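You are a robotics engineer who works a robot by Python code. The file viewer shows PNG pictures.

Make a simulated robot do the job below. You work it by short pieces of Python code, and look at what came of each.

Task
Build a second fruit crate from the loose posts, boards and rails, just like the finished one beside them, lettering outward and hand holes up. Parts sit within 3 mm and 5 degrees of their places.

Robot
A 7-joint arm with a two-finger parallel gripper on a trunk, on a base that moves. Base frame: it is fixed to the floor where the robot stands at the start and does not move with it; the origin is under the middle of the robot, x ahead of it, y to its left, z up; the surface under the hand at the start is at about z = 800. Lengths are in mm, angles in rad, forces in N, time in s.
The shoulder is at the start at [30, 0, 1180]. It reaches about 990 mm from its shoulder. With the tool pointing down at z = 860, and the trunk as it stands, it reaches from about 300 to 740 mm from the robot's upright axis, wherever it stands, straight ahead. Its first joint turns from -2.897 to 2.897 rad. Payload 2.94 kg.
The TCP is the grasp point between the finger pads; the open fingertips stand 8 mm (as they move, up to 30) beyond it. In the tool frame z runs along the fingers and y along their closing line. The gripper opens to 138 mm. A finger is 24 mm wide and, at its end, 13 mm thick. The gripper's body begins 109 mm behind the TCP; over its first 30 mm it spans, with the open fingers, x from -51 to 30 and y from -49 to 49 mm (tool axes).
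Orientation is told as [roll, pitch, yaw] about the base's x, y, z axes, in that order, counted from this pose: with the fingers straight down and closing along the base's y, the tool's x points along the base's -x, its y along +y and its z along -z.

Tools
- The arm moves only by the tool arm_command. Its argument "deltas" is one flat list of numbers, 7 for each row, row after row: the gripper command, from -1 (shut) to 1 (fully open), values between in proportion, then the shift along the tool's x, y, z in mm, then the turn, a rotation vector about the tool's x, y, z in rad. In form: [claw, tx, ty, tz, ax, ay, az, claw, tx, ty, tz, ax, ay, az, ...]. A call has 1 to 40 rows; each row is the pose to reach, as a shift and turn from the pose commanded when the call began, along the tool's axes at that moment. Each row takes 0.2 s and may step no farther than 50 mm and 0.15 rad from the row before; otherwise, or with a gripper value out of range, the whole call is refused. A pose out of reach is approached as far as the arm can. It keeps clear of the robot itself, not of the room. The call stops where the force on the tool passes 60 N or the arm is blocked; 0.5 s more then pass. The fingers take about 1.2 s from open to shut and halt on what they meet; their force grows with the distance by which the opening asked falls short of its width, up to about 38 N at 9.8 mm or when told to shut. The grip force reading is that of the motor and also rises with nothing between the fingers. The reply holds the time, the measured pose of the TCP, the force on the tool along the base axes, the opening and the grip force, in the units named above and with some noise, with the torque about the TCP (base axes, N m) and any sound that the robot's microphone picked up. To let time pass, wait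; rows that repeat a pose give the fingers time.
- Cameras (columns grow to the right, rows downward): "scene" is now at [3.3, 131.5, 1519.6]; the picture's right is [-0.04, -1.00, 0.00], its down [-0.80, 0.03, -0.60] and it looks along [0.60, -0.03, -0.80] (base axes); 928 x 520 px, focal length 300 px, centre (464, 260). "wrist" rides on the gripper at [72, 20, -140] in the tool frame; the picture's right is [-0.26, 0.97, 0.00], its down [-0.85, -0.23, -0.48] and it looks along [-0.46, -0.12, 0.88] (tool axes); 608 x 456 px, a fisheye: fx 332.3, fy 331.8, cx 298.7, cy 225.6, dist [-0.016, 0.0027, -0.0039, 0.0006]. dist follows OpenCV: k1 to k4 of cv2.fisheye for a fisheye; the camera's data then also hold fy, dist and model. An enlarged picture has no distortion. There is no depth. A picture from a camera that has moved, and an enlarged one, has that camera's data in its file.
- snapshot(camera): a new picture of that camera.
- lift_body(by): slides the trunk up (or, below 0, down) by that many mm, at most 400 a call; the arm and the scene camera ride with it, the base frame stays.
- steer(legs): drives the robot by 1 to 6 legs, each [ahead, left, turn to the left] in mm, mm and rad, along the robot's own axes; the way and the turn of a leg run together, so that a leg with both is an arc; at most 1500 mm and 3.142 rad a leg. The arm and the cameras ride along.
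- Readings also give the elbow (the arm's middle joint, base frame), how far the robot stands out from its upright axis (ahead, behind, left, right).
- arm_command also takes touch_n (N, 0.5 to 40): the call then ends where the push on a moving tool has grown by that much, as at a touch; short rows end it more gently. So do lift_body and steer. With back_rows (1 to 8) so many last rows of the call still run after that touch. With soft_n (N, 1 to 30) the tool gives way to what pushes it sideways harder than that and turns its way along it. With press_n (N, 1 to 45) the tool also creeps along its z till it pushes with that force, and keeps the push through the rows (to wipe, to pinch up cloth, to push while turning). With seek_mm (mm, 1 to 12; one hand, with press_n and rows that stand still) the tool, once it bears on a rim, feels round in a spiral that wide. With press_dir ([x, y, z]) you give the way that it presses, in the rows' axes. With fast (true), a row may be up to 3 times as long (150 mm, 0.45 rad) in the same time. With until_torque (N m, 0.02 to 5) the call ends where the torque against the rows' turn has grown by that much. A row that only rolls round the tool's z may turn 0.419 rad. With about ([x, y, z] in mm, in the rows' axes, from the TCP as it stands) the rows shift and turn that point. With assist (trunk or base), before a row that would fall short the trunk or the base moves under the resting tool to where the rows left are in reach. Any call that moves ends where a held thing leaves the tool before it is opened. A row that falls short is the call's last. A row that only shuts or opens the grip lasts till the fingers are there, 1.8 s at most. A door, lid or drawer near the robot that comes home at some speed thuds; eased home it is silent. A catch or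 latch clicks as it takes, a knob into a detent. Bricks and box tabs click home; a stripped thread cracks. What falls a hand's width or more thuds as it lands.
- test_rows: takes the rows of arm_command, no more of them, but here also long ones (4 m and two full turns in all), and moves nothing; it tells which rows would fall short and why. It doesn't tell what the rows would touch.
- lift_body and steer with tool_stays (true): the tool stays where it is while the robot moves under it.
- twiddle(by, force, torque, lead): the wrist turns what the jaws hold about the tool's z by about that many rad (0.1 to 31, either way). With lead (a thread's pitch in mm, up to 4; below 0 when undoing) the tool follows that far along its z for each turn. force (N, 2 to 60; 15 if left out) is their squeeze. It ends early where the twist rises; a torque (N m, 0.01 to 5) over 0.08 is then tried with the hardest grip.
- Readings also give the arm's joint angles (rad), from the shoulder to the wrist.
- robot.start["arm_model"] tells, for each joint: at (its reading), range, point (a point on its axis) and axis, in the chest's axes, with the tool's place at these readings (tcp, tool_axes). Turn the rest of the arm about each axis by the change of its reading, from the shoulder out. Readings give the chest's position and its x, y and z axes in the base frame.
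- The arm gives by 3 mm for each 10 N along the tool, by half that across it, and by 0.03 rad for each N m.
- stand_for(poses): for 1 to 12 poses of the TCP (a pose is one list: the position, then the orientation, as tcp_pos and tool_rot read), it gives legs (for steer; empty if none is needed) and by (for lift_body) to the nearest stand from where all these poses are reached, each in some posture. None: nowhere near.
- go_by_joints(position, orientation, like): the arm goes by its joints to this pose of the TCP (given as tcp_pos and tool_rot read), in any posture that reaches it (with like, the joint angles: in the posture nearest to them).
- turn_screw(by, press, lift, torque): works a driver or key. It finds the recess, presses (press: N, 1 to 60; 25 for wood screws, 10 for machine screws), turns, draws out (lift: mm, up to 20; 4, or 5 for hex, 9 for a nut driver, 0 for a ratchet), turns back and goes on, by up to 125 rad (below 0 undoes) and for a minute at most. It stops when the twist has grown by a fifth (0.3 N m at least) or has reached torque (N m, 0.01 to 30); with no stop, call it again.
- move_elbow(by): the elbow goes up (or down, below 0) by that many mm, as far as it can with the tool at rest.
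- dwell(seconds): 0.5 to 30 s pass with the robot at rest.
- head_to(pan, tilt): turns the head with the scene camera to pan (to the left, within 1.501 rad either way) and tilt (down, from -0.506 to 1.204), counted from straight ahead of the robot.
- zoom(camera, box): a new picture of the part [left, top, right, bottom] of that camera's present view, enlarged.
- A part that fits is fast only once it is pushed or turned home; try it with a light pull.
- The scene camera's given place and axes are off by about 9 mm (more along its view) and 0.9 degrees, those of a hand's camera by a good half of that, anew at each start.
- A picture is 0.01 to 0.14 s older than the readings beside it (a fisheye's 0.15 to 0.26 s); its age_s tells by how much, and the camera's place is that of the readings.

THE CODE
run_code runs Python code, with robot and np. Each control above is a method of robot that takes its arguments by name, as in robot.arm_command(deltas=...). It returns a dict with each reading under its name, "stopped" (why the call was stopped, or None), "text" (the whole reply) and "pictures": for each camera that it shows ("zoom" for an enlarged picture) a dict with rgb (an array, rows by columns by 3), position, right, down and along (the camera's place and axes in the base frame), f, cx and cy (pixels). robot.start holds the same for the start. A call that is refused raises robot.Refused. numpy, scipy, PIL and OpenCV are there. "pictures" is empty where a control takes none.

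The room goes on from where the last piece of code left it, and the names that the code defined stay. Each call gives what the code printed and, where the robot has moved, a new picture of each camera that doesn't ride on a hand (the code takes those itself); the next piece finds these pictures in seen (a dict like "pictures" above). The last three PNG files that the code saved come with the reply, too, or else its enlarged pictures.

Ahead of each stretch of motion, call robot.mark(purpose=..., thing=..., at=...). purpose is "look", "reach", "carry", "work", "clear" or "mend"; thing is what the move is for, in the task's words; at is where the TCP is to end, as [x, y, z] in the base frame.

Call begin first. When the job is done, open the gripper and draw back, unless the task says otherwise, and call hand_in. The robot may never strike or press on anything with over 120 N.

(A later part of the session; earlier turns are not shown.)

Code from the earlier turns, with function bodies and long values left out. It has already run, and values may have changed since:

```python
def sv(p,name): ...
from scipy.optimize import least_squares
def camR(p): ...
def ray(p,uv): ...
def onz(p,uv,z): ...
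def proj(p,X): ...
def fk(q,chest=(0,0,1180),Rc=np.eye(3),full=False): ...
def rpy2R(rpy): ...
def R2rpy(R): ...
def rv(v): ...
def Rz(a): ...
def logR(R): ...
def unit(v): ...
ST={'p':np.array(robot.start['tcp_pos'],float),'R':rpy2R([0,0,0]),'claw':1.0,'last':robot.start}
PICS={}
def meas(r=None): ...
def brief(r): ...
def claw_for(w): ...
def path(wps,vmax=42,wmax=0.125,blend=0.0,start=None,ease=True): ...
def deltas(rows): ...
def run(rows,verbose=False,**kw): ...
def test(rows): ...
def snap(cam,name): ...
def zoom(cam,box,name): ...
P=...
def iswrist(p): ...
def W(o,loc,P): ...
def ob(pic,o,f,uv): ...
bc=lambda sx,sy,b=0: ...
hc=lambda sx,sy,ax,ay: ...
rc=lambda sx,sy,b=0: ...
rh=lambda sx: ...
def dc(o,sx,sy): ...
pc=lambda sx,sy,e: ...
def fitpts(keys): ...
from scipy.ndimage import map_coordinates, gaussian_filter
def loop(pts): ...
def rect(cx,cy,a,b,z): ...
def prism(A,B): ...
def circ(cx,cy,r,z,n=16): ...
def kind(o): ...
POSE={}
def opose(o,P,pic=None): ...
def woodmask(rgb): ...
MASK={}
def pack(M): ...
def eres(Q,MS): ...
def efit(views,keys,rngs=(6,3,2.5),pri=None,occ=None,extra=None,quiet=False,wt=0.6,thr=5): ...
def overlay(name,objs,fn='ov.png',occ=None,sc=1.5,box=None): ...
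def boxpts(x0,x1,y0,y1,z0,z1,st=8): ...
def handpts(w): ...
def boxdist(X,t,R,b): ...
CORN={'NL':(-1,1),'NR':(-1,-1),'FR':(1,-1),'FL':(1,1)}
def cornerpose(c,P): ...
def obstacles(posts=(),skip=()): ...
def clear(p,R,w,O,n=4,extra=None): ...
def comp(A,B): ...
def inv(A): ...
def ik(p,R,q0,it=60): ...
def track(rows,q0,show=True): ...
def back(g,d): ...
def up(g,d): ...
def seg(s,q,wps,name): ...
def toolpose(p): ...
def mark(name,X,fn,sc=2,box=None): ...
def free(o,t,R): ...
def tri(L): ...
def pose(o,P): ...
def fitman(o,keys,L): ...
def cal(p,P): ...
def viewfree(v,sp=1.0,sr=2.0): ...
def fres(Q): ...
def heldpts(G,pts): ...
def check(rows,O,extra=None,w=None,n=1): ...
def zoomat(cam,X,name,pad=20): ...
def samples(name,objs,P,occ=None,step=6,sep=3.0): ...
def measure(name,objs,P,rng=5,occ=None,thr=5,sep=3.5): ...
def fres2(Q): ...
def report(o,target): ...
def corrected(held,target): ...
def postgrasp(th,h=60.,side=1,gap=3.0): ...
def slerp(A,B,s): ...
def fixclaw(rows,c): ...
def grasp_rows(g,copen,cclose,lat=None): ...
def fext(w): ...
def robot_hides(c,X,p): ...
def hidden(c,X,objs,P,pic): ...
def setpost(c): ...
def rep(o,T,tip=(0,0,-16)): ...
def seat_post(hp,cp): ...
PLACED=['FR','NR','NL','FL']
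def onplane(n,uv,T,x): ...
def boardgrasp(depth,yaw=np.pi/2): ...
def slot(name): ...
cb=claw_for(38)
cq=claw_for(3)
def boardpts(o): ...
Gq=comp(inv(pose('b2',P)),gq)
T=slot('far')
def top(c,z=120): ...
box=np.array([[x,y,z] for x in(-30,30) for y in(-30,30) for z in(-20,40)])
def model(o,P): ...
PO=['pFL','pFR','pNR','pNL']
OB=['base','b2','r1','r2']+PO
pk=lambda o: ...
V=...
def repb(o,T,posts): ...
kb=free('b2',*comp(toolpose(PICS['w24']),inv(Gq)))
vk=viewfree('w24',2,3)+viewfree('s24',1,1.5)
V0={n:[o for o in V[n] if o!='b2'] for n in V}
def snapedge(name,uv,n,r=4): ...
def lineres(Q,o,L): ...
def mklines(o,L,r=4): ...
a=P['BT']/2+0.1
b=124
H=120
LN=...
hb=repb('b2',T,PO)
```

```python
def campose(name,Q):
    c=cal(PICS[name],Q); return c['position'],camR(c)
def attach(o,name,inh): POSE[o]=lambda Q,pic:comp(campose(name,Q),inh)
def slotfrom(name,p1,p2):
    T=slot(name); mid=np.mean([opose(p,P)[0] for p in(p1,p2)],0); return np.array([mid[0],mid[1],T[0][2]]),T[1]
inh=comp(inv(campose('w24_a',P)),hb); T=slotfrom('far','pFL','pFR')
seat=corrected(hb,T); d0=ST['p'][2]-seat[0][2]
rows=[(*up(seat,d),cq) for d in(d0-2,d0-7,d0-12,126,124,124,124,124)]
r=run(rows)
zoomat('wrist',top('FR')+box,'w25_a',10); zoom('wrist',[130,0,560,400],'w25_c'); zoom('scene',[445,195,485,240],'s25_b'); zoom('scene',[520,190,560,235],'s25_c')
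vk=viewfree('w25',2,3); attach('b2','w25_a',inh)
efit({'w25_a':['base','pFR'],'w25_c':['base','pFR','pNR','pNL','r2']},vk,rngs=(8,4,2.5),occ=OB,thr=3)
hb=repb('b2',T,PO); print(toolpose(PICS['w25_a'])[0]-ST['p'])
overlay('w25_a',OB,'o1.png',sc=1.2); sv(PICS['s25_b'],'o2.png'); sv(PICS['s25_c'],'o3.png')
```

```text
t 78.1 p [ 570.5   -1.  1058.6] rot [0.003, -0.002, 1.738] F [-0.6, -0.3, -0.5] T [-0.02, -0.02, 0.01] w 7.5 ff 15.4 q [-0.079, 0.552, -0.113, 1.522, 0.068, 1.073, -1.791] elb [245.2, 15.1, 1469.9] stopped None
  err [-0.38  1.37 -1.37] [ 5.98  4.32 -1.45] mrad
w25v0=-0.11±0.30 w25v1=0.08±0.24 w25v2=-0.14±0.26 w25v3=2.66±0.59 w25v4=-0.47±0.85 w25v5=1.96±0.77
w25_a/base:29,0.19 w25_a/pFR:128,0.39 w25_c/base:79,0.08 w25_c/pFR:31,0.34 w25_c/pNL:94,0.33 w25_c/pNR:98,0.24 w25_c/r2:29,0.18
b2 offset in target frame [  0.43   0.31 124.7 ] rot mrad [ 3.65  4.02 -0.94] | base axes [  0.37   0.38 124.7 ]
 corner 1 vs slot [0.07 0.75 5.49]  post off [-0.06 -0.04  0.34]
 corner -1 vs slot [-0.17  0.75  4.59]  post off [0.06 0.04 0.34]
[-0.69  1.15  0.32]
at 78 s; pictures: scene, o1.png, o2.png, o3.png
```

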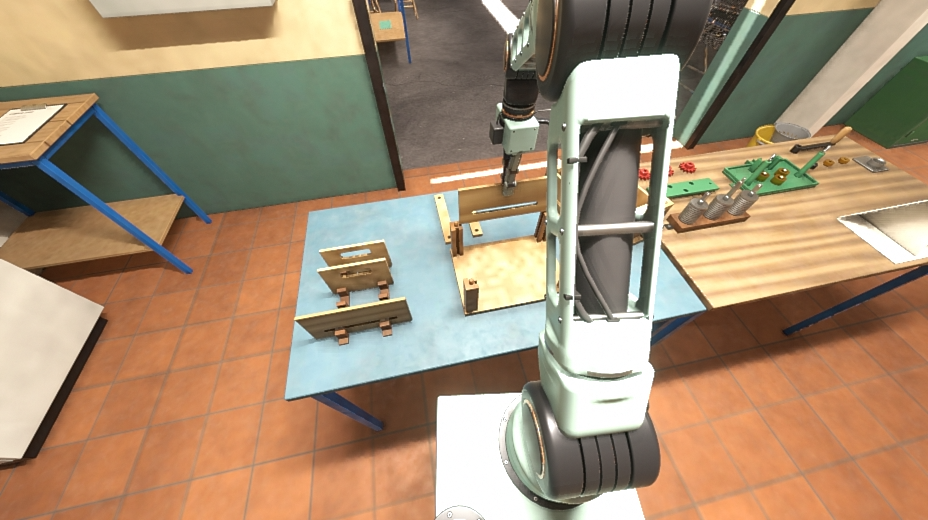

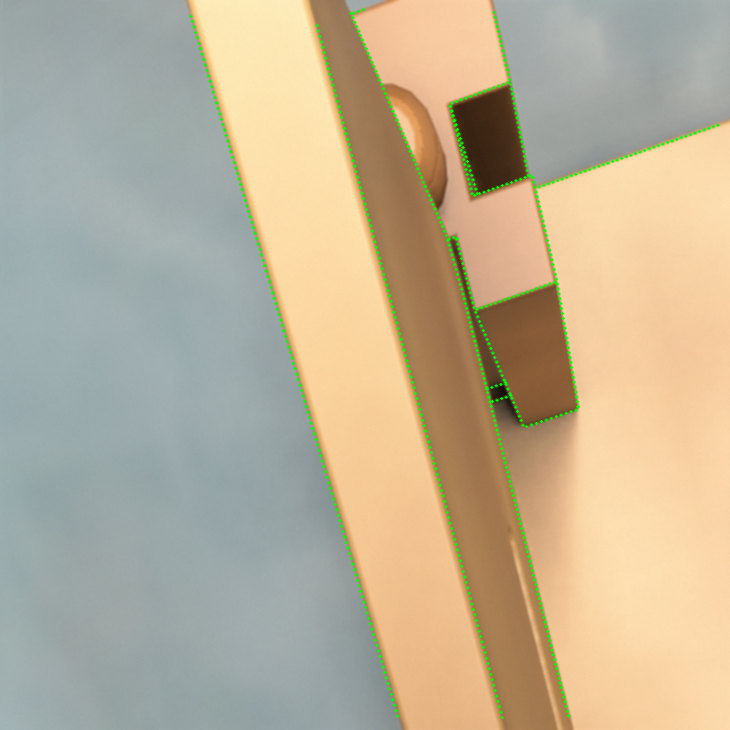

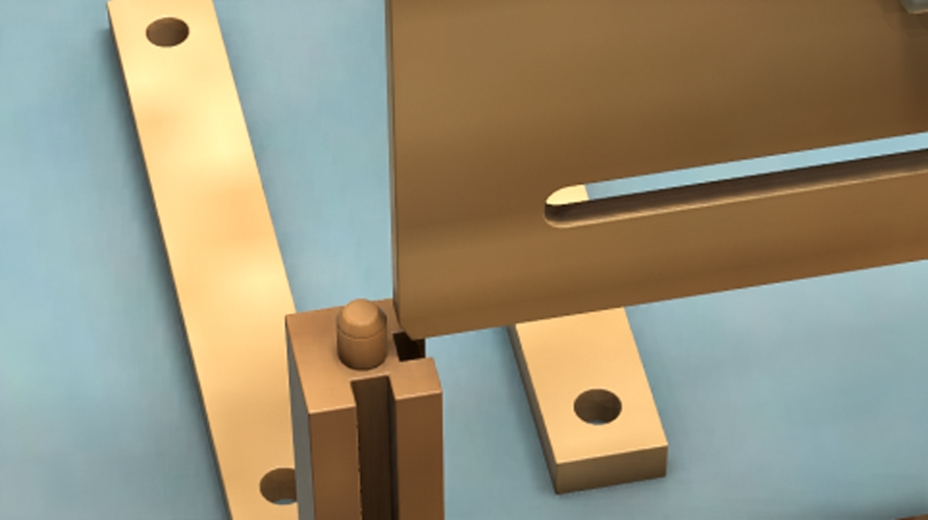

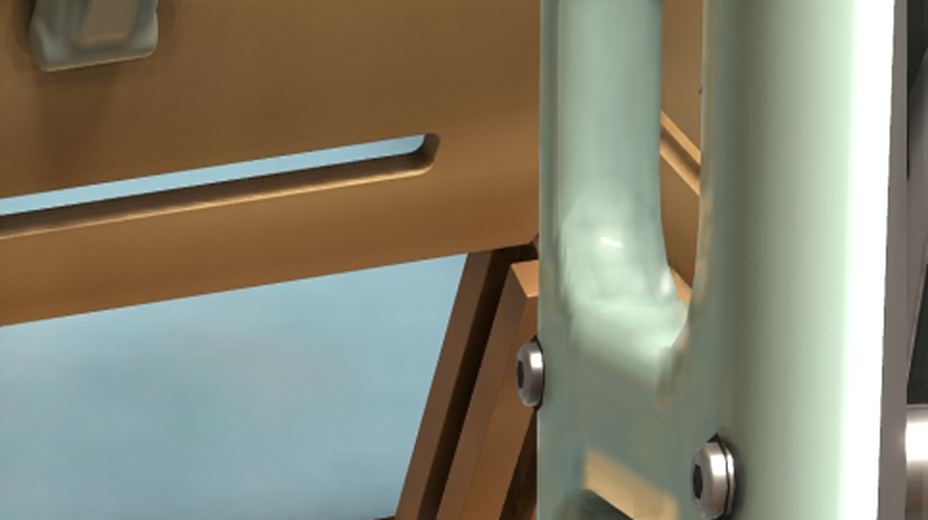

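```python
def slide_rows(hb,T,cq,frac=0.6):
    e=hb[0]+hb[1]@[0,0,-P['BH']]-T[0]; e[2]=0; d0=hb[0][2]-T[0][2]
    et=hb[0]-T[0]; et[2]=0
    base=ST['p']-[0,0,d0]; rows=[]
    ds=[d0-1.5]+[d for d in(122,120.5,119,117.5,115.5,112,106,97,87,76,65,54,43,32,22,13,7,3.5,1.3,0,-1) if d<d0-2.4]
    for d in ds:
        s=np.clip((115-d)/115,0,1); rows.append((base+[0,0,d]-(e*(1-s*0.5)+et*s*0.5)*frac,ST['R'],cq))
    return rows,(rows[-1][0]+[0,0,1],ST['R'])
rows,seat=slide_rows(hb,T,cq)
robot.mark(purpose='carry',thing='long board',at=[float(x) for x in seat[0]])
r=run(rows,touch_n=7); print(seat[0])
zoom('scene',[440,195,600,325],'s26_a'); zoomat('wrist',top('FR')+box,'w26_a',10);
```

```text
t 84.8 p [570.2  -1.6 934.4] rot [0.001, 0.0, 1.738] F [0.0, 1.0, 1.4] T [-0.17, -0.03, -0.02] w 7.5 ff 15.5 q [-0.077, 0.735, -0.113, 1.611, 0.105, 0.803, -1.819] elb [294.9, 17.3, 1424.6] stopped None
  err [-0.62  1.1   0.13] [ 4.34  2.01 -1.45] mrad
[570.82  -2.7  935.27]
at 85 s; pictures: scene, s26_a.png, w26_a.png
```

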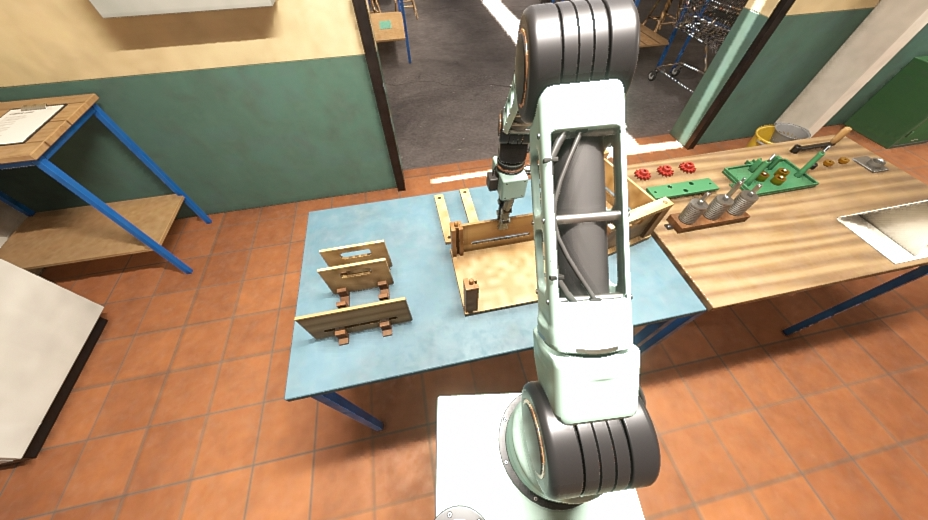

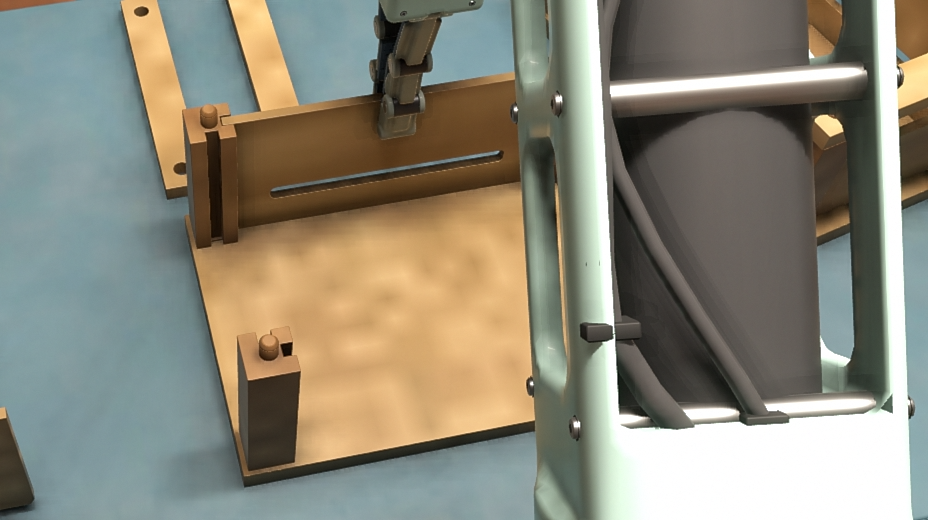

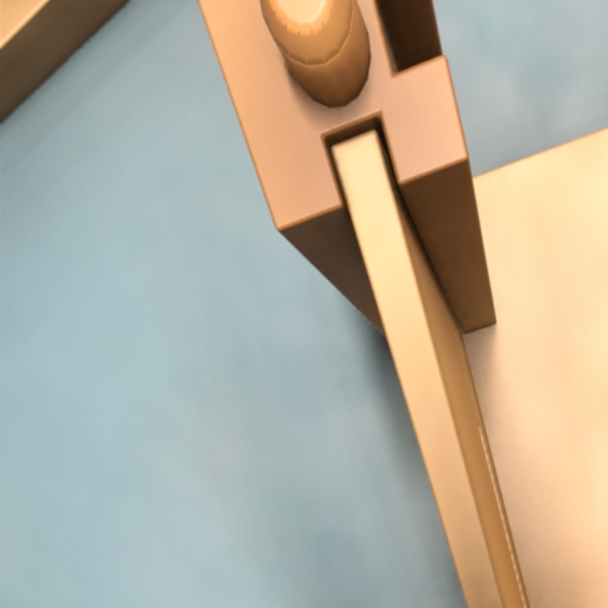

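```python
def fixed(o,T): POSE[o]=lambda Q,pic,T=T:T
fixed('b2',T); LOOSE=['b1','b3','b4']
def release_up(seat,w,h,thing):
    c=claw_for(w); b1=up(seat,h); rows0=[(*seat,c)]+path([(*b1,c)],start=(*seat,c),vmax=38)
    robot.mark(purpose='clear',thing=thing,at=[float(x) for x in b1[0]]); return run(rows0)
def to_board(o,depth,thing):
    t,R=pose(o,P); g=(t+[0,0,26.2-depth+0.7],rpy2R([0,0,P[o+'a']+np.pi/2]))
    p0=ST['p']; z=1012
    rows=path([(np.r_[(p0[:2]*0.85+g[0][:2]*0.15),z],slerp(ST['R'],g[1],0.1),cb),(np.r_[g[0][:2],z-8],g[1],cb),(*up(g,30),cb),(*g,cb)],blend=1.0,vmax=42,wmax=0.14)
    rows=fixclaw(rows,cb); rows+=[rows[-1]]
    m=check(rows,obstacles(PLACED)); track(rows,ST['last']['joint angles']); assert m>9
    robot.mark(purpose='reach',thing=thing,at=[float(x) for x in g[0]])
    r=run(rows+[(*g,cq)]); return g
release_up(seat,38,45,'long board')
gq=to_board('b3',17,'end board'); snap('wrist','w27');
```

```text
t 86.0 p [571.6  -2.6 979.1] rot [0.0, 0.002, 1.738] F [0.0, 0.1, -0.3] T [-0.02, 0.0, 0.01] w 37.9 ff 0.4 q [-0.077, 0.663, -0.115, 1.588, 0.087, 0.895, -1.806] elb [276.3, 15.6, 1443.8] stopped None
  err [ 0.78  0.1  -1.17] [ 2.53  0.69 -1.45] mrad
0:23.4f/b2 1:33.8f/b2 2:44.6f/b2 3:28.0f/FLpin 4:27.5f/FLpin 5:52.0f/FLpin 6:85.9f/FL 7:65.1f/b3 8:51.5f/b3 9:51.0f/b3 10:49.7f/b3 11:26.1f/b3 12:15.2f/b3 13:15.2f/b3 14:15.2f/b3
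 maxerr 0.0 end q [-0.8   0.8  -0.04  1.48  0.04  0.87 -1.  ] elbow [ 226.03  198.79 1407.29] margin [2.07 1.26 2.45 0.88 2.78 1.02 1.22]
t 90.0 p [438.1 395.9 933.8] rot [0.002, 0.002, 1.738] F [-1.0, 0.3, -0.2] T [0.03, 0.06, 0.0] w 7.6 ff 18.1 q [-0.798, 0.796, -0.038, 1.484, 0.037, 0.866, -0.993] elb [227.2, 201.1, 1406.9] stopped None
  err [-0.6   1.   -1.55] [-2.31  1.64 -1.23] mrad
at 90 s; pictures: scene, w27.png
```

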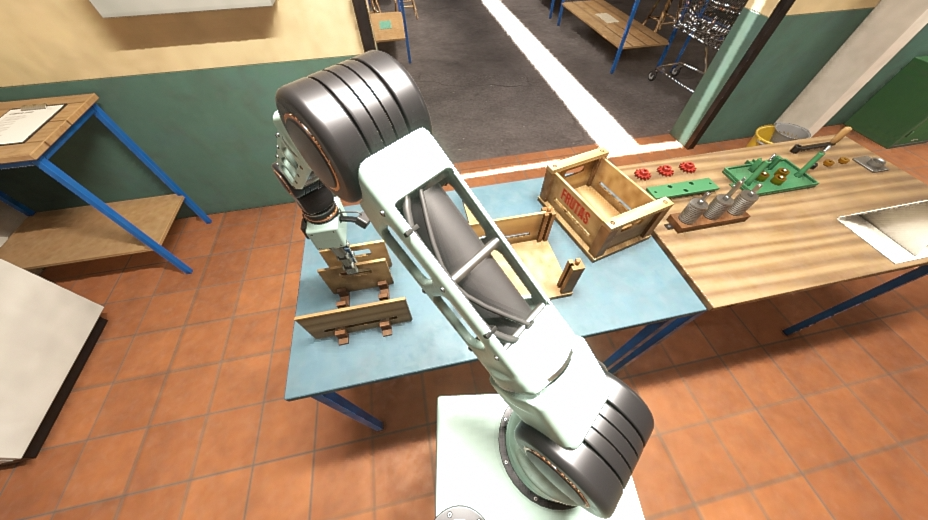

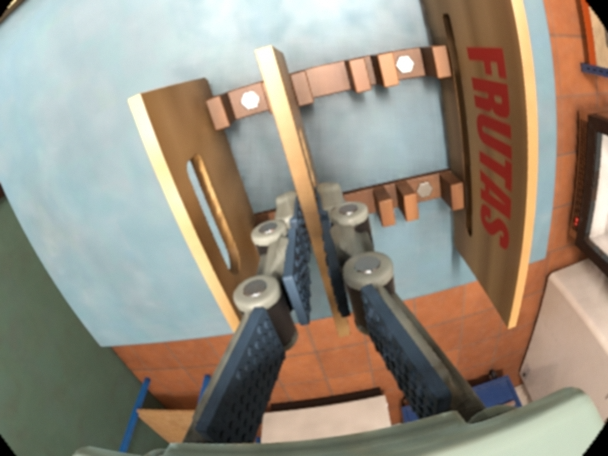

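```python
def carry_board(o,gq,T,thing,turn,via=None,hh=21):
    Gq=comp(inv(pose(o,P)),gq); pl=comp(T,Gq); hov=up(pl,120+hh); zc=hov[0][2]+16
    d=unit(np.r_[(hov[0]-gq[0])[:2],0]); Rs=lambda s: Rz(turn*s)@slerp(gq[1],Rz(-turn)@pl[1],s)
    A=np.r_[gq[0][:2]+d[:2]*25,zc-5]; B=np.r_[hov[0][:2]-d[:2]*14,zc]
    mid=(A+B)/2+[0,0,6] if via is None else np.r_[via,zc+4]
    rows=path([(gq[0]+[0,0,70],gq[1],cq),(A,Rs(0.0),cq),(mid,Rs(0.5),cq),(B,Rs(1),cq),(*hov,cq)],blend=1.2,vmax=40,wmax=0.14); rows+=[rows[-1]]*3
    print(len(rows)); m=check(rows,obstacles(PLACED,skip=[o]),heldpts(Gq,boardpts(o))); track(rows,ST['last']['joint angles']); tr=test(rows)
    assert m>4 and 'every row' in tr['text']
    robot.mark(purpose='carry',thing=thing,at=[float(x) for x in pl[0]]); run(rows); return Gq
T=slot('right'); Gq=carry_board('b3',gq,T,'end board',-np.pi/2)
snap('wrist','w28'); zoomat('wrist',top('NR')+box,'w28_a',10); zoom('wrist',[130,0,560,400],'w28_c'); zoom('scene',[500,170,620,320],'s28_a');
```

```text
23
0:15.1h/table 1:33.6f/b4 2:54.4h/b4 3:54.9h/b4 4:62.2h/b4 5:67.0h/b4 6:62.7h/b4 7:59.0h/b4 8:57.0h/b4 9:60.4h/NL 10:54.7h/NL 11:46.9h/FL 12:24.2h/FLpin 13:37.2h/FLpin 14:39.0h/b2 15:38.4h/b2 16:37.8h/b2 17:26.1h/NRpin 18:10.3h/FRpin 19:5.6h/FRpin 20:5.6h/FRpin 21:5.6h/FRpin 22:5.6h/FRpin
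 maxerr 0.0 end q [-0.12  0.45 -0.56  1.67  0.26  1.09 -0.68] elbow [ 212.      2.88 1491.25] margin [2.07 1.28 2.01 0.76 2.6  0.84 1.98]
every row is in reach
t 94.7 p [ 499.7 -149.4 1086.3] rot [-0.002, -0.001, 0.172] F [0.4, -0.3, -1.3] T [0.0, 0.0, 0.01] w 7.6 ff 17.6 q [-0.113, 0.442, -0.546, 1.686, 0.253, 1.084, -0.681] elb [208.9, 4.2, 1492.6] stopped None
  err [-0.59  0.62 -1.79] [-1.54 -1.28  4.53] mrad
at 95 s; pictures: scene, w28_a.png, w28_c.png, s28_a.png
```

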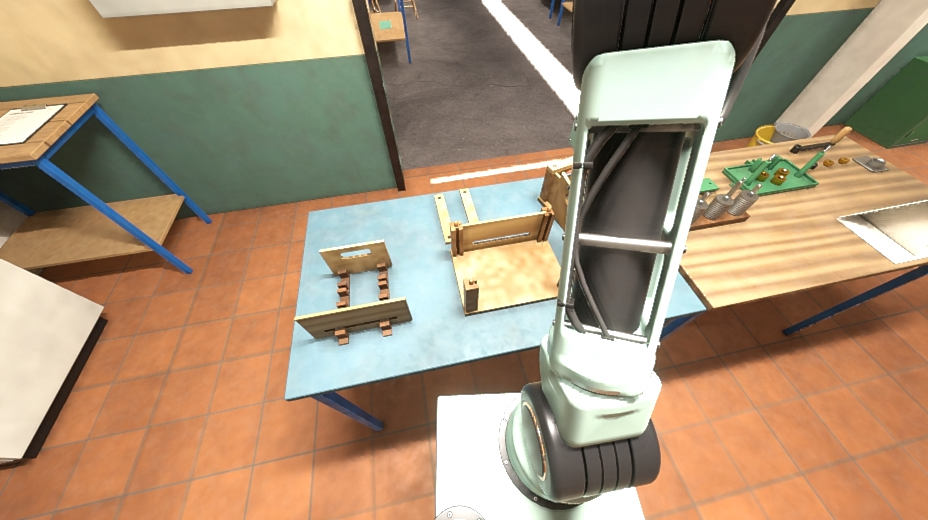

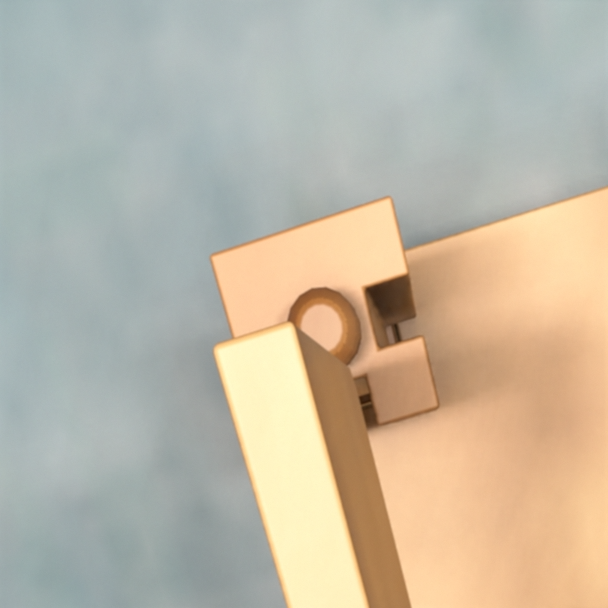

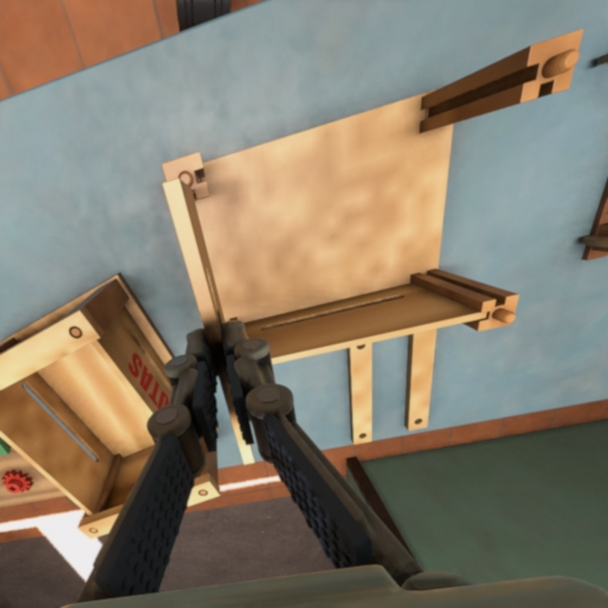

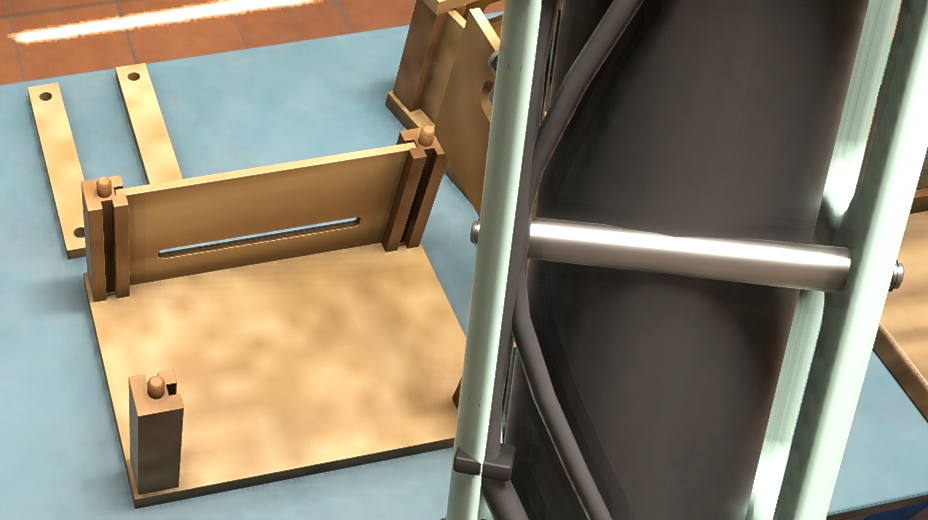

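```python
zoom('scene',[530,165,580,240],'s28_b'); zoom('wrist',[270,170,380,350],'w28_b')
kb=free('b3',*comp(toolpose(PICS['w28']),inv(Gq)))
vk=viewfree('w28',2,3)+viewfree('s28',1,1.5)
OB=['base','b2','b3','r1','r2']+PO
V0={'w28_a':['base','pNR'],'w28_c':['base','pFL','pNR','pNL','r1','r2'],'s28_a':['base','pFL','pFR','pNL','r1','r2'],'s28_b':['pFR','base']}
efit(V0,vk+pk('pFL')+pk('pFR')+pk('pNL')+pk('pNR'),rngs=(8,4,2.5),occ=OB,thr=3)
overlay('w28_a',OB,'o1.png',sc=1.5);overlay('w28_b',OB,'o2.png',sc=1.5);overlay('s28_b',OB,'o3.png',sc=1.5)
```

```text
w28v0=1.47±0.37 w28v1=-0.75±0.50 w28v2=-1.09±0.39 w28v3=0.65±1.14 w28v4=-0.61±0.76 w28v5=-0.77±0.88 s28v0=-0.33±0.70 s28v1=0.16±0.68 s28v2=0.20±0.75 s28v3=0.02±0.76 s28v4=-0.03±0.82 s28v5=0.44±1.09 pFLf0=-0.21±0.20 pFLf1=0.08±0.18 pFLf5=0.70±8.75 pFRf0=-0.00±0.25 pFRf1=0.00±0.25 pFRf5=0.00±12.00 pNLf0=0.01±0.19 pNLf1=-0.31±0.16 pNLf5=-0.15±6.59 pNRf0=-0.20±0.16 pNRf1=-0.05±0.22 pNRf5=5.99±3.06
w28_a/base:39,0.13 w28_a/pNR:157,0.32 w28_c/base:61,0.07 w28_c/pFL:89,0.32 w28_c/pNL:160,0.20 w28_c/pNR:28,0.26 w28_c/r1:50,0.15 w28_c/r2:8,0.17 s28_a/base:26,0.14 s28_a/pFL:78,0.32 s28_a/pNL:64,0.16 s28_a/r1:46,0.14 s28_a/r2:24,0.13
at 95 s; pictures: o1.png, o2.png, o3.png
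```

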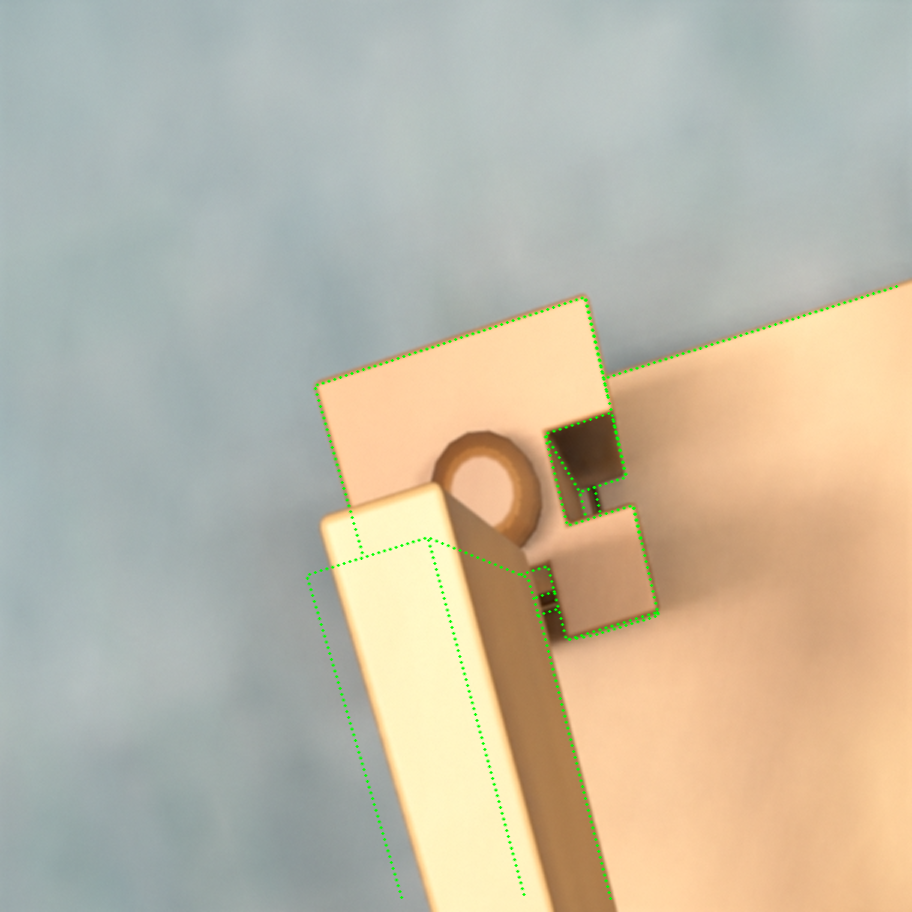

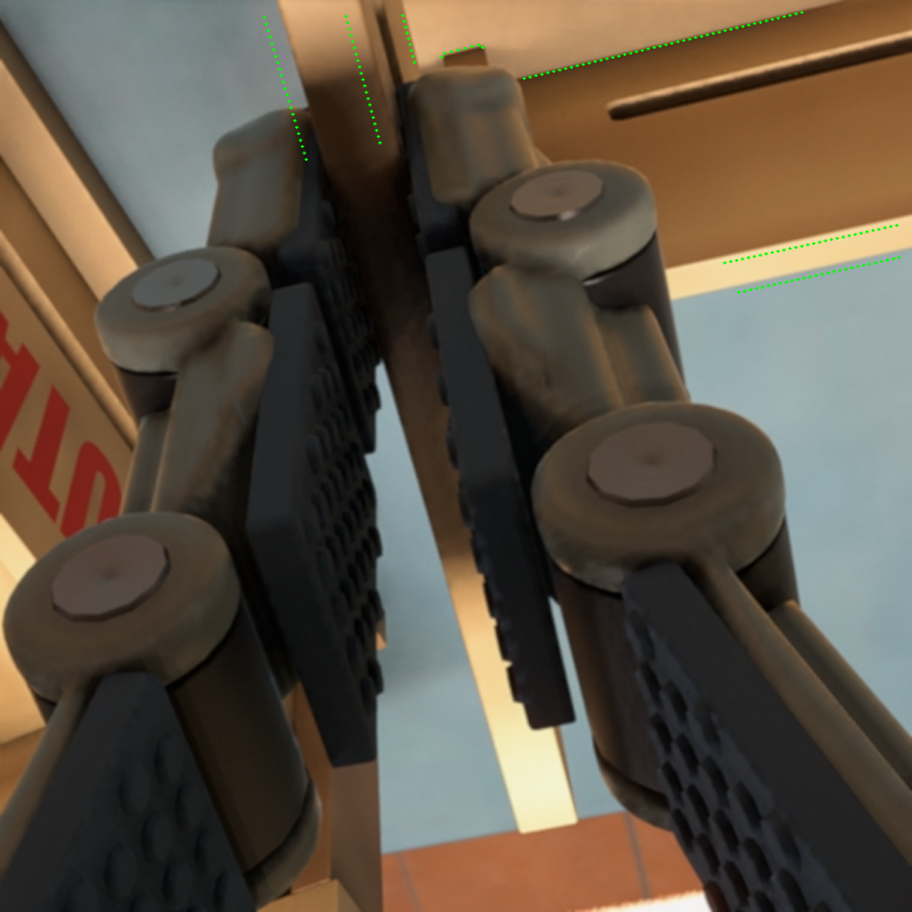

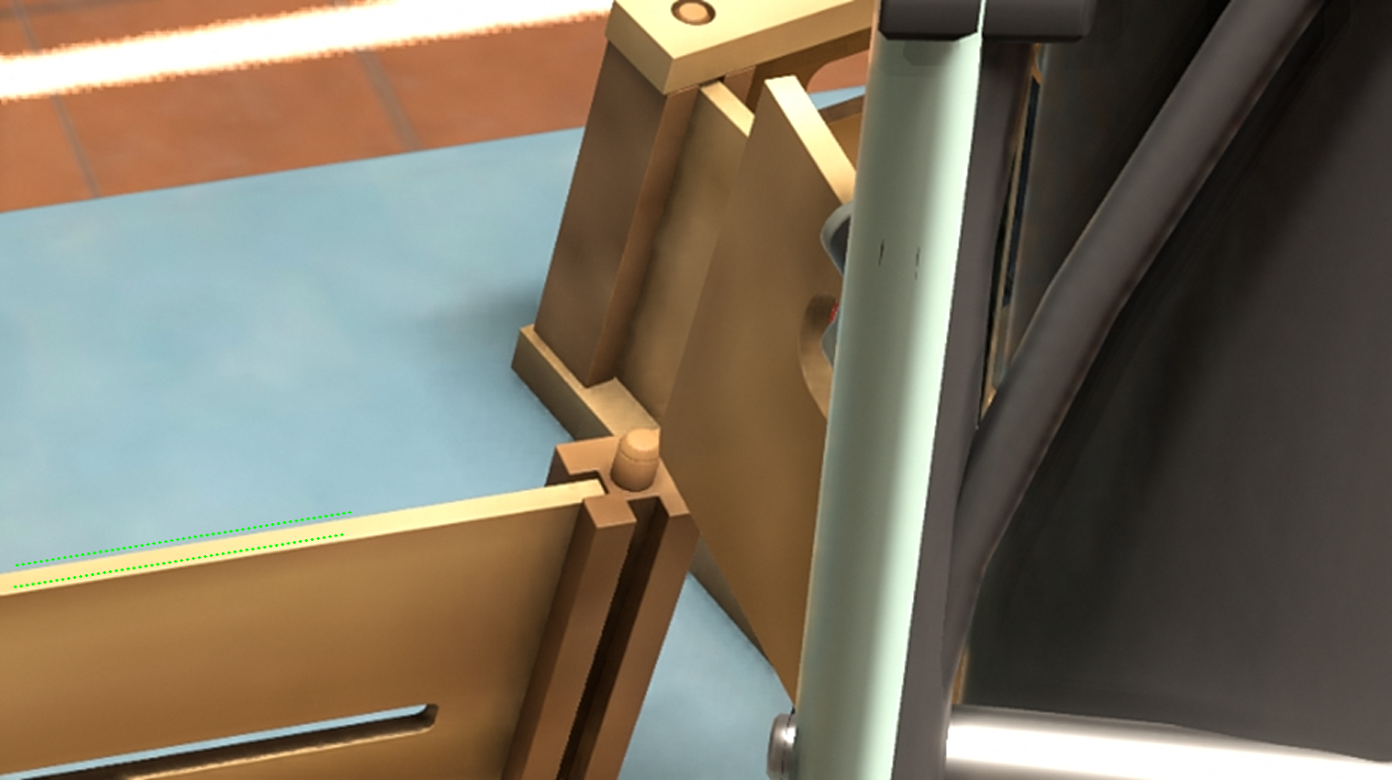

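```python
P.update(BH=118.,bz=7.7); fixed('b2',slot('far')); T=slotfrom('right','pNR','pFR')
def fitlines(o,kb,LN):
    x0=np.array([P[k] for k in kb])
    def res(x):
        Q=dict(P);Q.update(zip(kb,x)); return np.r_[lineres(Q,o,LN),x/np.array([3,3,3,20,20,20])]
    s=least_squares(res,x0); P.update(zip(kb,s.x)); print(s.x,s.fun[:-6])
a=3.74;b=83.9;H=118
LN=mklines('b3',[('w28_a',(a,-b,0),(a,b,0),[(219,365),(250,475),(285,598)]),('w28_a',(-a,-b,0),(-a,b,0),[(299,340),(332,470),(365,598)]),('w28_a',(a,-b,0),(-a,-b,0),[(235,340),(275,327)]),
 ('w28_a',(-a,-b,0),(-a,-b,-H),[(310,334),(340,358)]),('w28_a',(-a,-b,-H),(-a,b,-H),[(375,455),(390,520),(408,595)]),
 ('w28_b',(a,b,0),(-a,b,0),[(365,552)]),('w28_b',(a,-b,0),(a,b,0),[(301,390),(340,535)]),('w28_b',(-a,-b,0),(-a,b,0),[(379,525)]),
 ('s28_b',(a,b,0),(-a,b,0),[(520,51)]),('s28_b',(-a,-b,0),(-a,b,0),[(527,80),(555,128)]),('s28_b',(-a,b,0),(-a,b,-H),[(497,100),(456,230)]),('s28_b',(-a,-b,-H),(-a,b,-H),[(478,385),(515,445)])])
fitlines('b3',kb,LN)
for n in('s28_b',): PICS[n]['auto']=False; MASK[n]=[[(590,0),(928,0),(928,520),(505,520)]]
V0['s28_b']=['pFR']
efit(V0,kb+vk+pk('pFL')+pk('pFR')+pk('pNL')+pk('pNR'),rngs=(4,2.5),occ=OB,thr=3,extra=lambda Q:lineres(Q,'b3',LN)*1.0)
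print(lineres(P,'b3',LN)); T=slotfrom('right','pNR','pFR'); hb=repb('b3',T,PO)
overlay('w28_a',OB,'o1.png',sc=1.2);overlay('s28_b',OB,'o3.png',sc=1.2)
```

```text
[ -1.75  -2.55   1.2    4.75 -10.24   1.65] [-0.5  -0.8  -0.86  0.52  0.46  0.63  0.79 -1.09  1.39 -0.4  -0.15 -0.28 -0.16  0.4  -0.38 -0.82 -0.16 -0.44  0.16  0.46 -1.44 -1.16  0.21  0.27]
b3f0=-1.37±0.25 b3f1=-2.86±0.28 b3f2=0.97±0.39 b3f3=6.49±3.36 b3f4=-8.88±1.35 b3f5=1.49±1.04 w28v0=0.85±0.35 w28v1=-1.10±0.41 w28v2=-1.02±0.34 w28v3=0.05±1.02 w28v4=0.33±0.84 w28v5=0.42±0.80 s28v0=-0.42±0.63 s28v1=0.07±0.66 s28v2=0.06±0.56 s28v3=-0.13±0.74 s28v4=0.15±0.71 s28v5=0.79±0.72 pFLf0=-0.25±0.20 pFLf1=0.13±0.18 pFLf5=1.56±8.73 pFRf0=0.29±0.19 pFRf1=-0.24±0.20 pFRf5=-4.27±6.30 pNLf0=0.04±0.18 pNLf1=-0.29±0.16 pNLf5=-0.22±6.53 pNRf0=-0.33±0.13 pNRf1=-0.20±0.18 pNRf5=6.55±3.33
w28_a/base:38,0.13 w28_a/pNR:131,0.34 w28_c/base:61,0.08 w28_c/pFL:93,0.37 w28_c/pNL:162,0.19 w28_c/pNR:24,0.26 w28_c/r1:51,0.13 w28_c/r2:8,0.15 s28_a/base:26,0.26 s28_a/pFL:79,0.34 s28_a/pNL:64,0.16 s28_a/r1:46,0.10 s28_a/r2:24,0.08 s28_b/pFR:210,0.15
[-0.5  -0.77 -0.79  0.46  0.45  0.65  0.75 -1.11  1.28 -0.61 -0.06 -0.18 -0.03  0.37 -0.13 -0.53  0.13  0.01 -0.28  0.07 -0.7  -0.78  0.1   0.22]
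b3 offset in target frame [ -1.57  -2.97 143.11] rot mrad [  6.78 -12.64   4.64] | base axes [ -3.19   1.06 143.11]
 corner 1 vs slot [-0.48 -2.17 25.69]  post off [-0.25  0.47  2.  ]
 corner -1 vs slot [ 0.31 -2.16 24.55]  post off [ 0.25 -0.47  2.  ]
at 95 s; pictures: o1.png, o3.png
```

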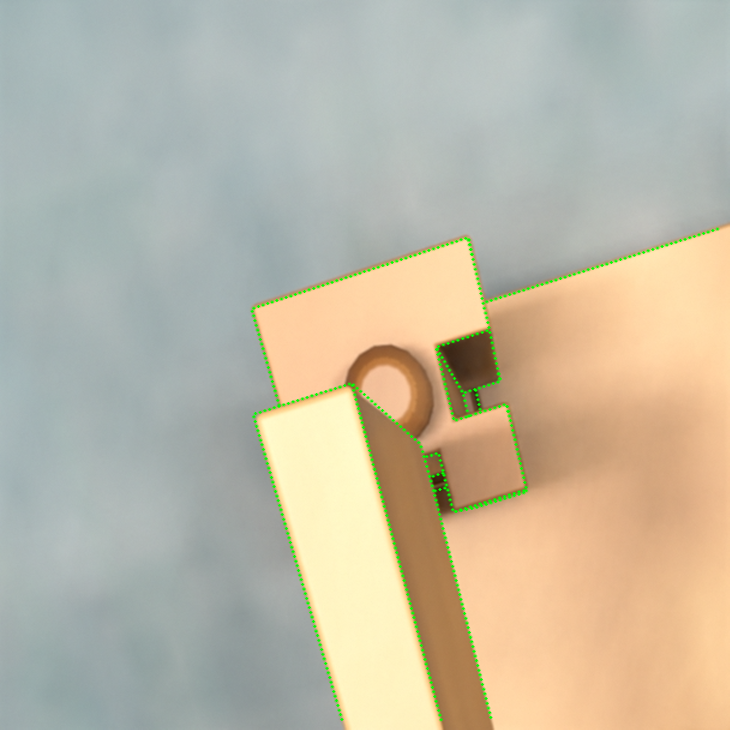

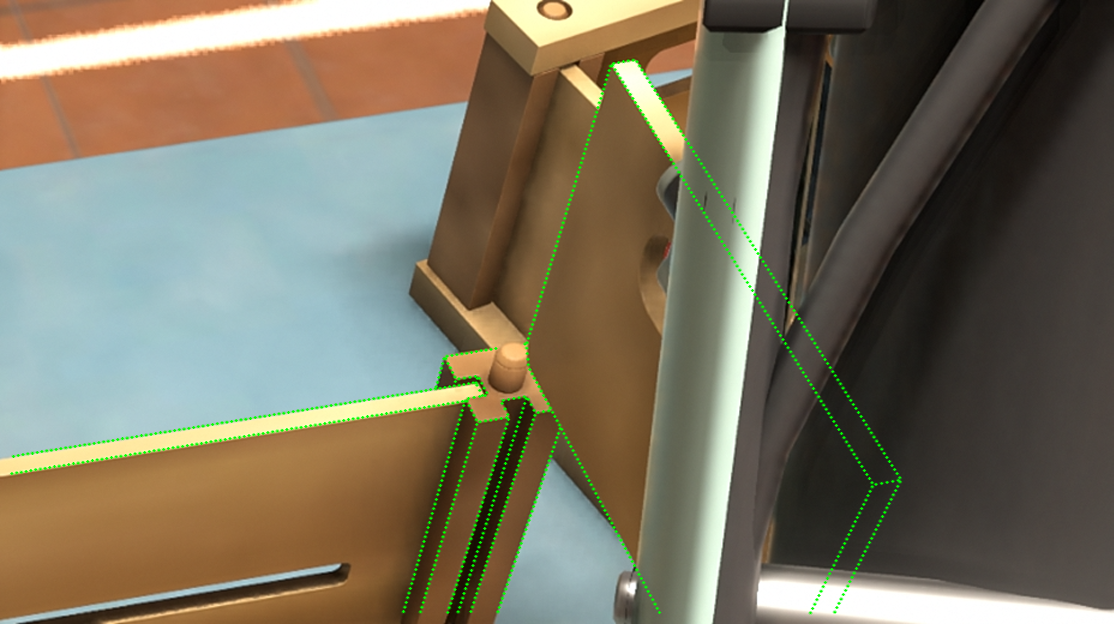

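```python
def slotfrom(name,p1,p2):
    T=slot(name); A,B=[opose(p,P)[0] for p in(p1,p2)]; mid=(A+B)/2; d=T[1].T@(A-B); d*=np.sign(d[1])
    return np.array([mid[0],mid[1],T[0][2]]),T[1]@Rz(-np.arctan2(d[0],d[1]))
def lower_to_rim(hb,T):
    seat=corrected(hb,T); d0=ST['p'][2]-seat[0][2]
    rows=[(*up(seat,d),cq) for d in(d0-2,d0-7,(d0-7+126)/2,126,124,124,124,124)]
    return run(rows)
T=slotfrom('right','pNR','pFR'); inh=comp(inv(campose('w28_a',P)),hb)
lower_to_rim(hb,T)
zoomat('wrist',top('NR')+box,'w29_a',10); zoom('wrist',[130,0,560,400],'w29_c'); zoom('scene',[530,165,580,240],'s29_b')
vk=viewfree('w29',2,3); attach('b3','w29_a',inh)
efit({'w29_a':['base','pNR'],'w29_c':['base','pFL','pNR','pNL','r1']},vk,rngs=(8,4,2.5),occ=OB,thr=3)
hb=repb('b3',T,PO); print(toolpose(PICS['w29_a'])[0]-ST['p'])
PICS['s29_b']['auto']=False; PICS['s29_b']['view']='s28'
overlay('w29_a',OB,'o1.png',sc=1.2); overlay('s29_b',OB,'o2.png',sc=3,box=(300,200,620,480))
```

```text
t 96.5 p [ 503.1 -151.3 1067.7] rot [0.009, 0.004, 0.165] F [0.5, 0.1, -0.7] T [0.0, -0.03, 0.0] w 7.6 ff 18.4 q [-0.093, 0.482, -0.531, 1.684, 0.278, 1.059, -0.691] elb [224.3, 1.9, 1484.6] stopped None
  err [-0.46 -0.11 -1.24] [-2.85 -3.32 -0.49] mrad
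w29v0=0.14±0.35 w29v1=-0.24±0.25 w29v2=-1.67±0.35 w29v3=-1.25±0.58 w29v4=-3.14±0.96 w29v5=0.30±0.78
w29_a/base:35,0.11 w29_a/pNR:158,0.48 w29_c/base:67,0.06 w29_c/pFL:102,0.36 w29_c/pNL:140,0.19 w29_c/pNR:25,0.21 w29_c/r1:52,0.13
b3 offset in target frame [  0.58   0.56 124.84] rot mrad [ 0.05 -4.02 -6.23] | base axes [  0.65  -0.48 124.84]
 corner 1 vs slot [1.58 0.57 6.84]  post off [-0.    0.47  2.  ]
 corner -1 vs slot [0.54 0.57 6.83]  post off [-0.   -0.47  2.  ]
[-0.08  1.11 -0.72]
at 97 s; pictures: scene, s29_b.png, o1.png, o2.png
```

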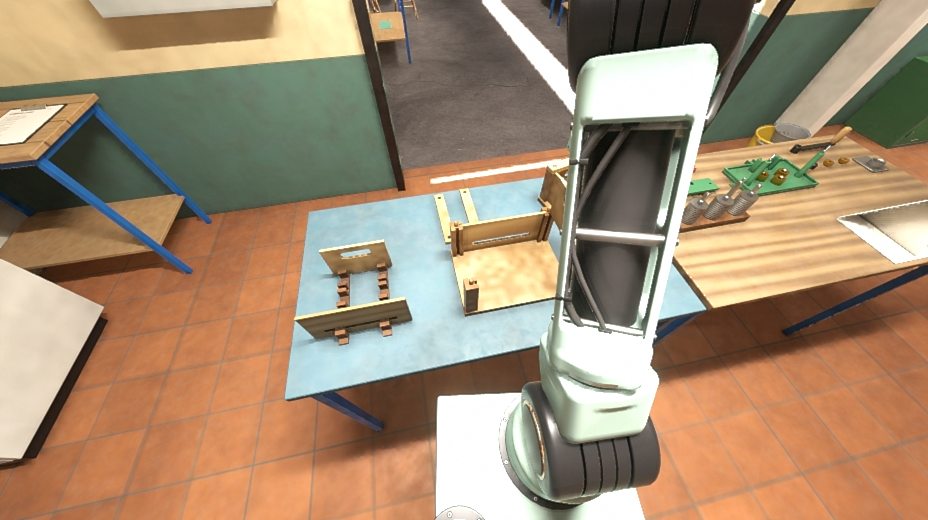

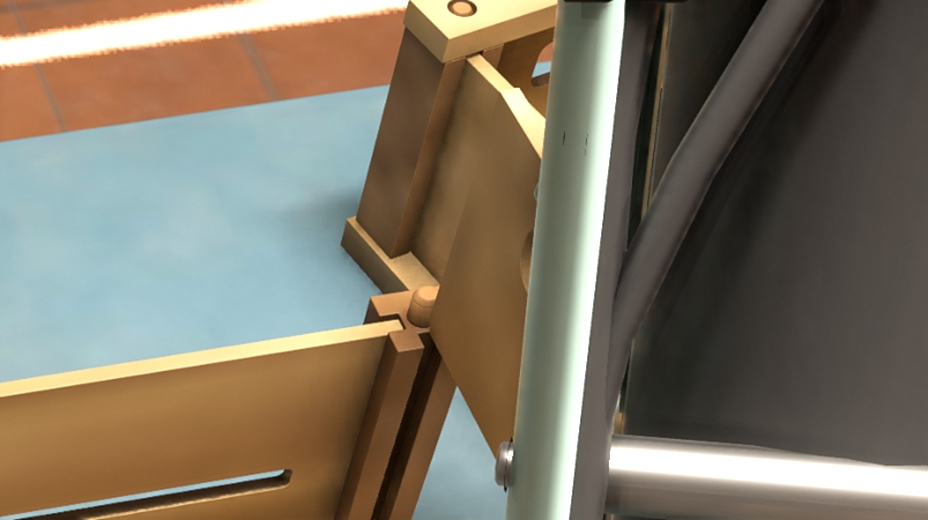

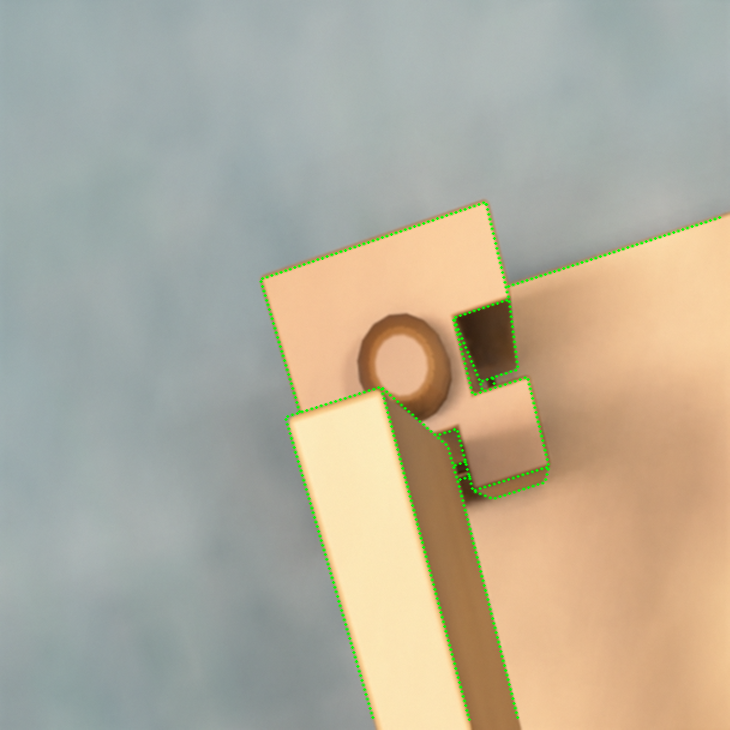

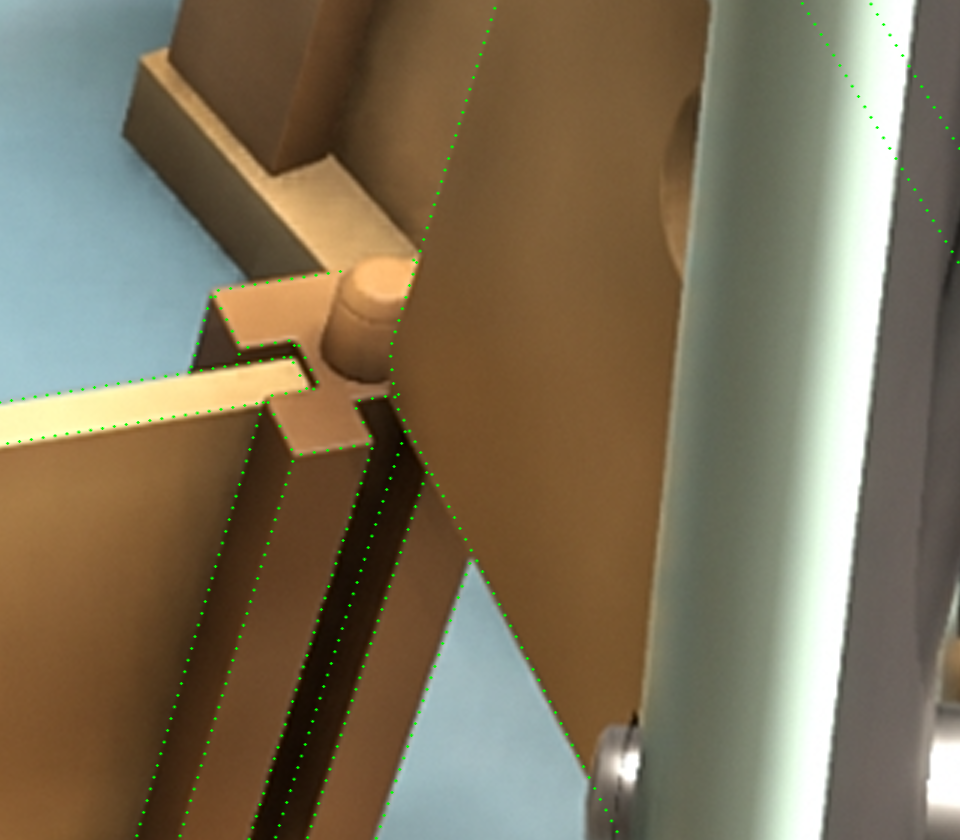

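```python
def slide_rows(hb,T,cq,frac=0.9,fy=0.7):
    e=hb[0]+hb[1]@[0,0,-P['BH']]-T[0]; e[2]=0; d0=hb[0][2]-T[0][2]
    et=hb[0]-T[0]; et[2]=0; w=logR(hb[1]@T[1].T); R=Rz(-w[2]*fy)@ST['R']
    base=ST['p']-[0,0,d0]; rows=[]
    ds=[d0-0.7,d0-1.5]+[d for d in(122,121,120,118.7,117.3,115.5,112,106,97,87,76,65,54,43,32,22,13,7,3.5,1.3,0,-1) if d<d0-2.2]
    for d in ds:
        s=np.clip((115-d)/115,0,1); rows.append((base+[0,0,d]-(e*(1-s*0.5)+et*s*0.5)*frac,R,cq))
    return rows,(rows[-1][0]+[0,0,1],R)
rows,seat=slide_rows(hb,T,cq)
robot.mark(purpose='carry',thing='end board',at=[float(x) for x in seat[0]])
r=run(rows,touch_n=7); print(seat[0])
zoom('scene',[440,195,600,325],'s30_a'); zoomat('wrist',top('NR')+box,'w30_a',10);
```

```text
t 103.5 p [ 502.6 -150.1  944.6] rot [0.009, 0.003, 0.173] F [-0.3, -1.3, 4.0] T [-0.04, 0.15, -0.04] w 7.6 ff 18.4 q [-0.028, 0.67, -0.447, 1.784, 0.398, 0.785, -0.794] elb [278.6, -10.0, 1442.8] stopped None
  err [-0.33  0.44  1.49] [-2.66 -4.32  3.15] mrad
[ 502.93 -150.54  944.11]
at 104 s; pictures: scene, s30_a.png, w30_a.png
```

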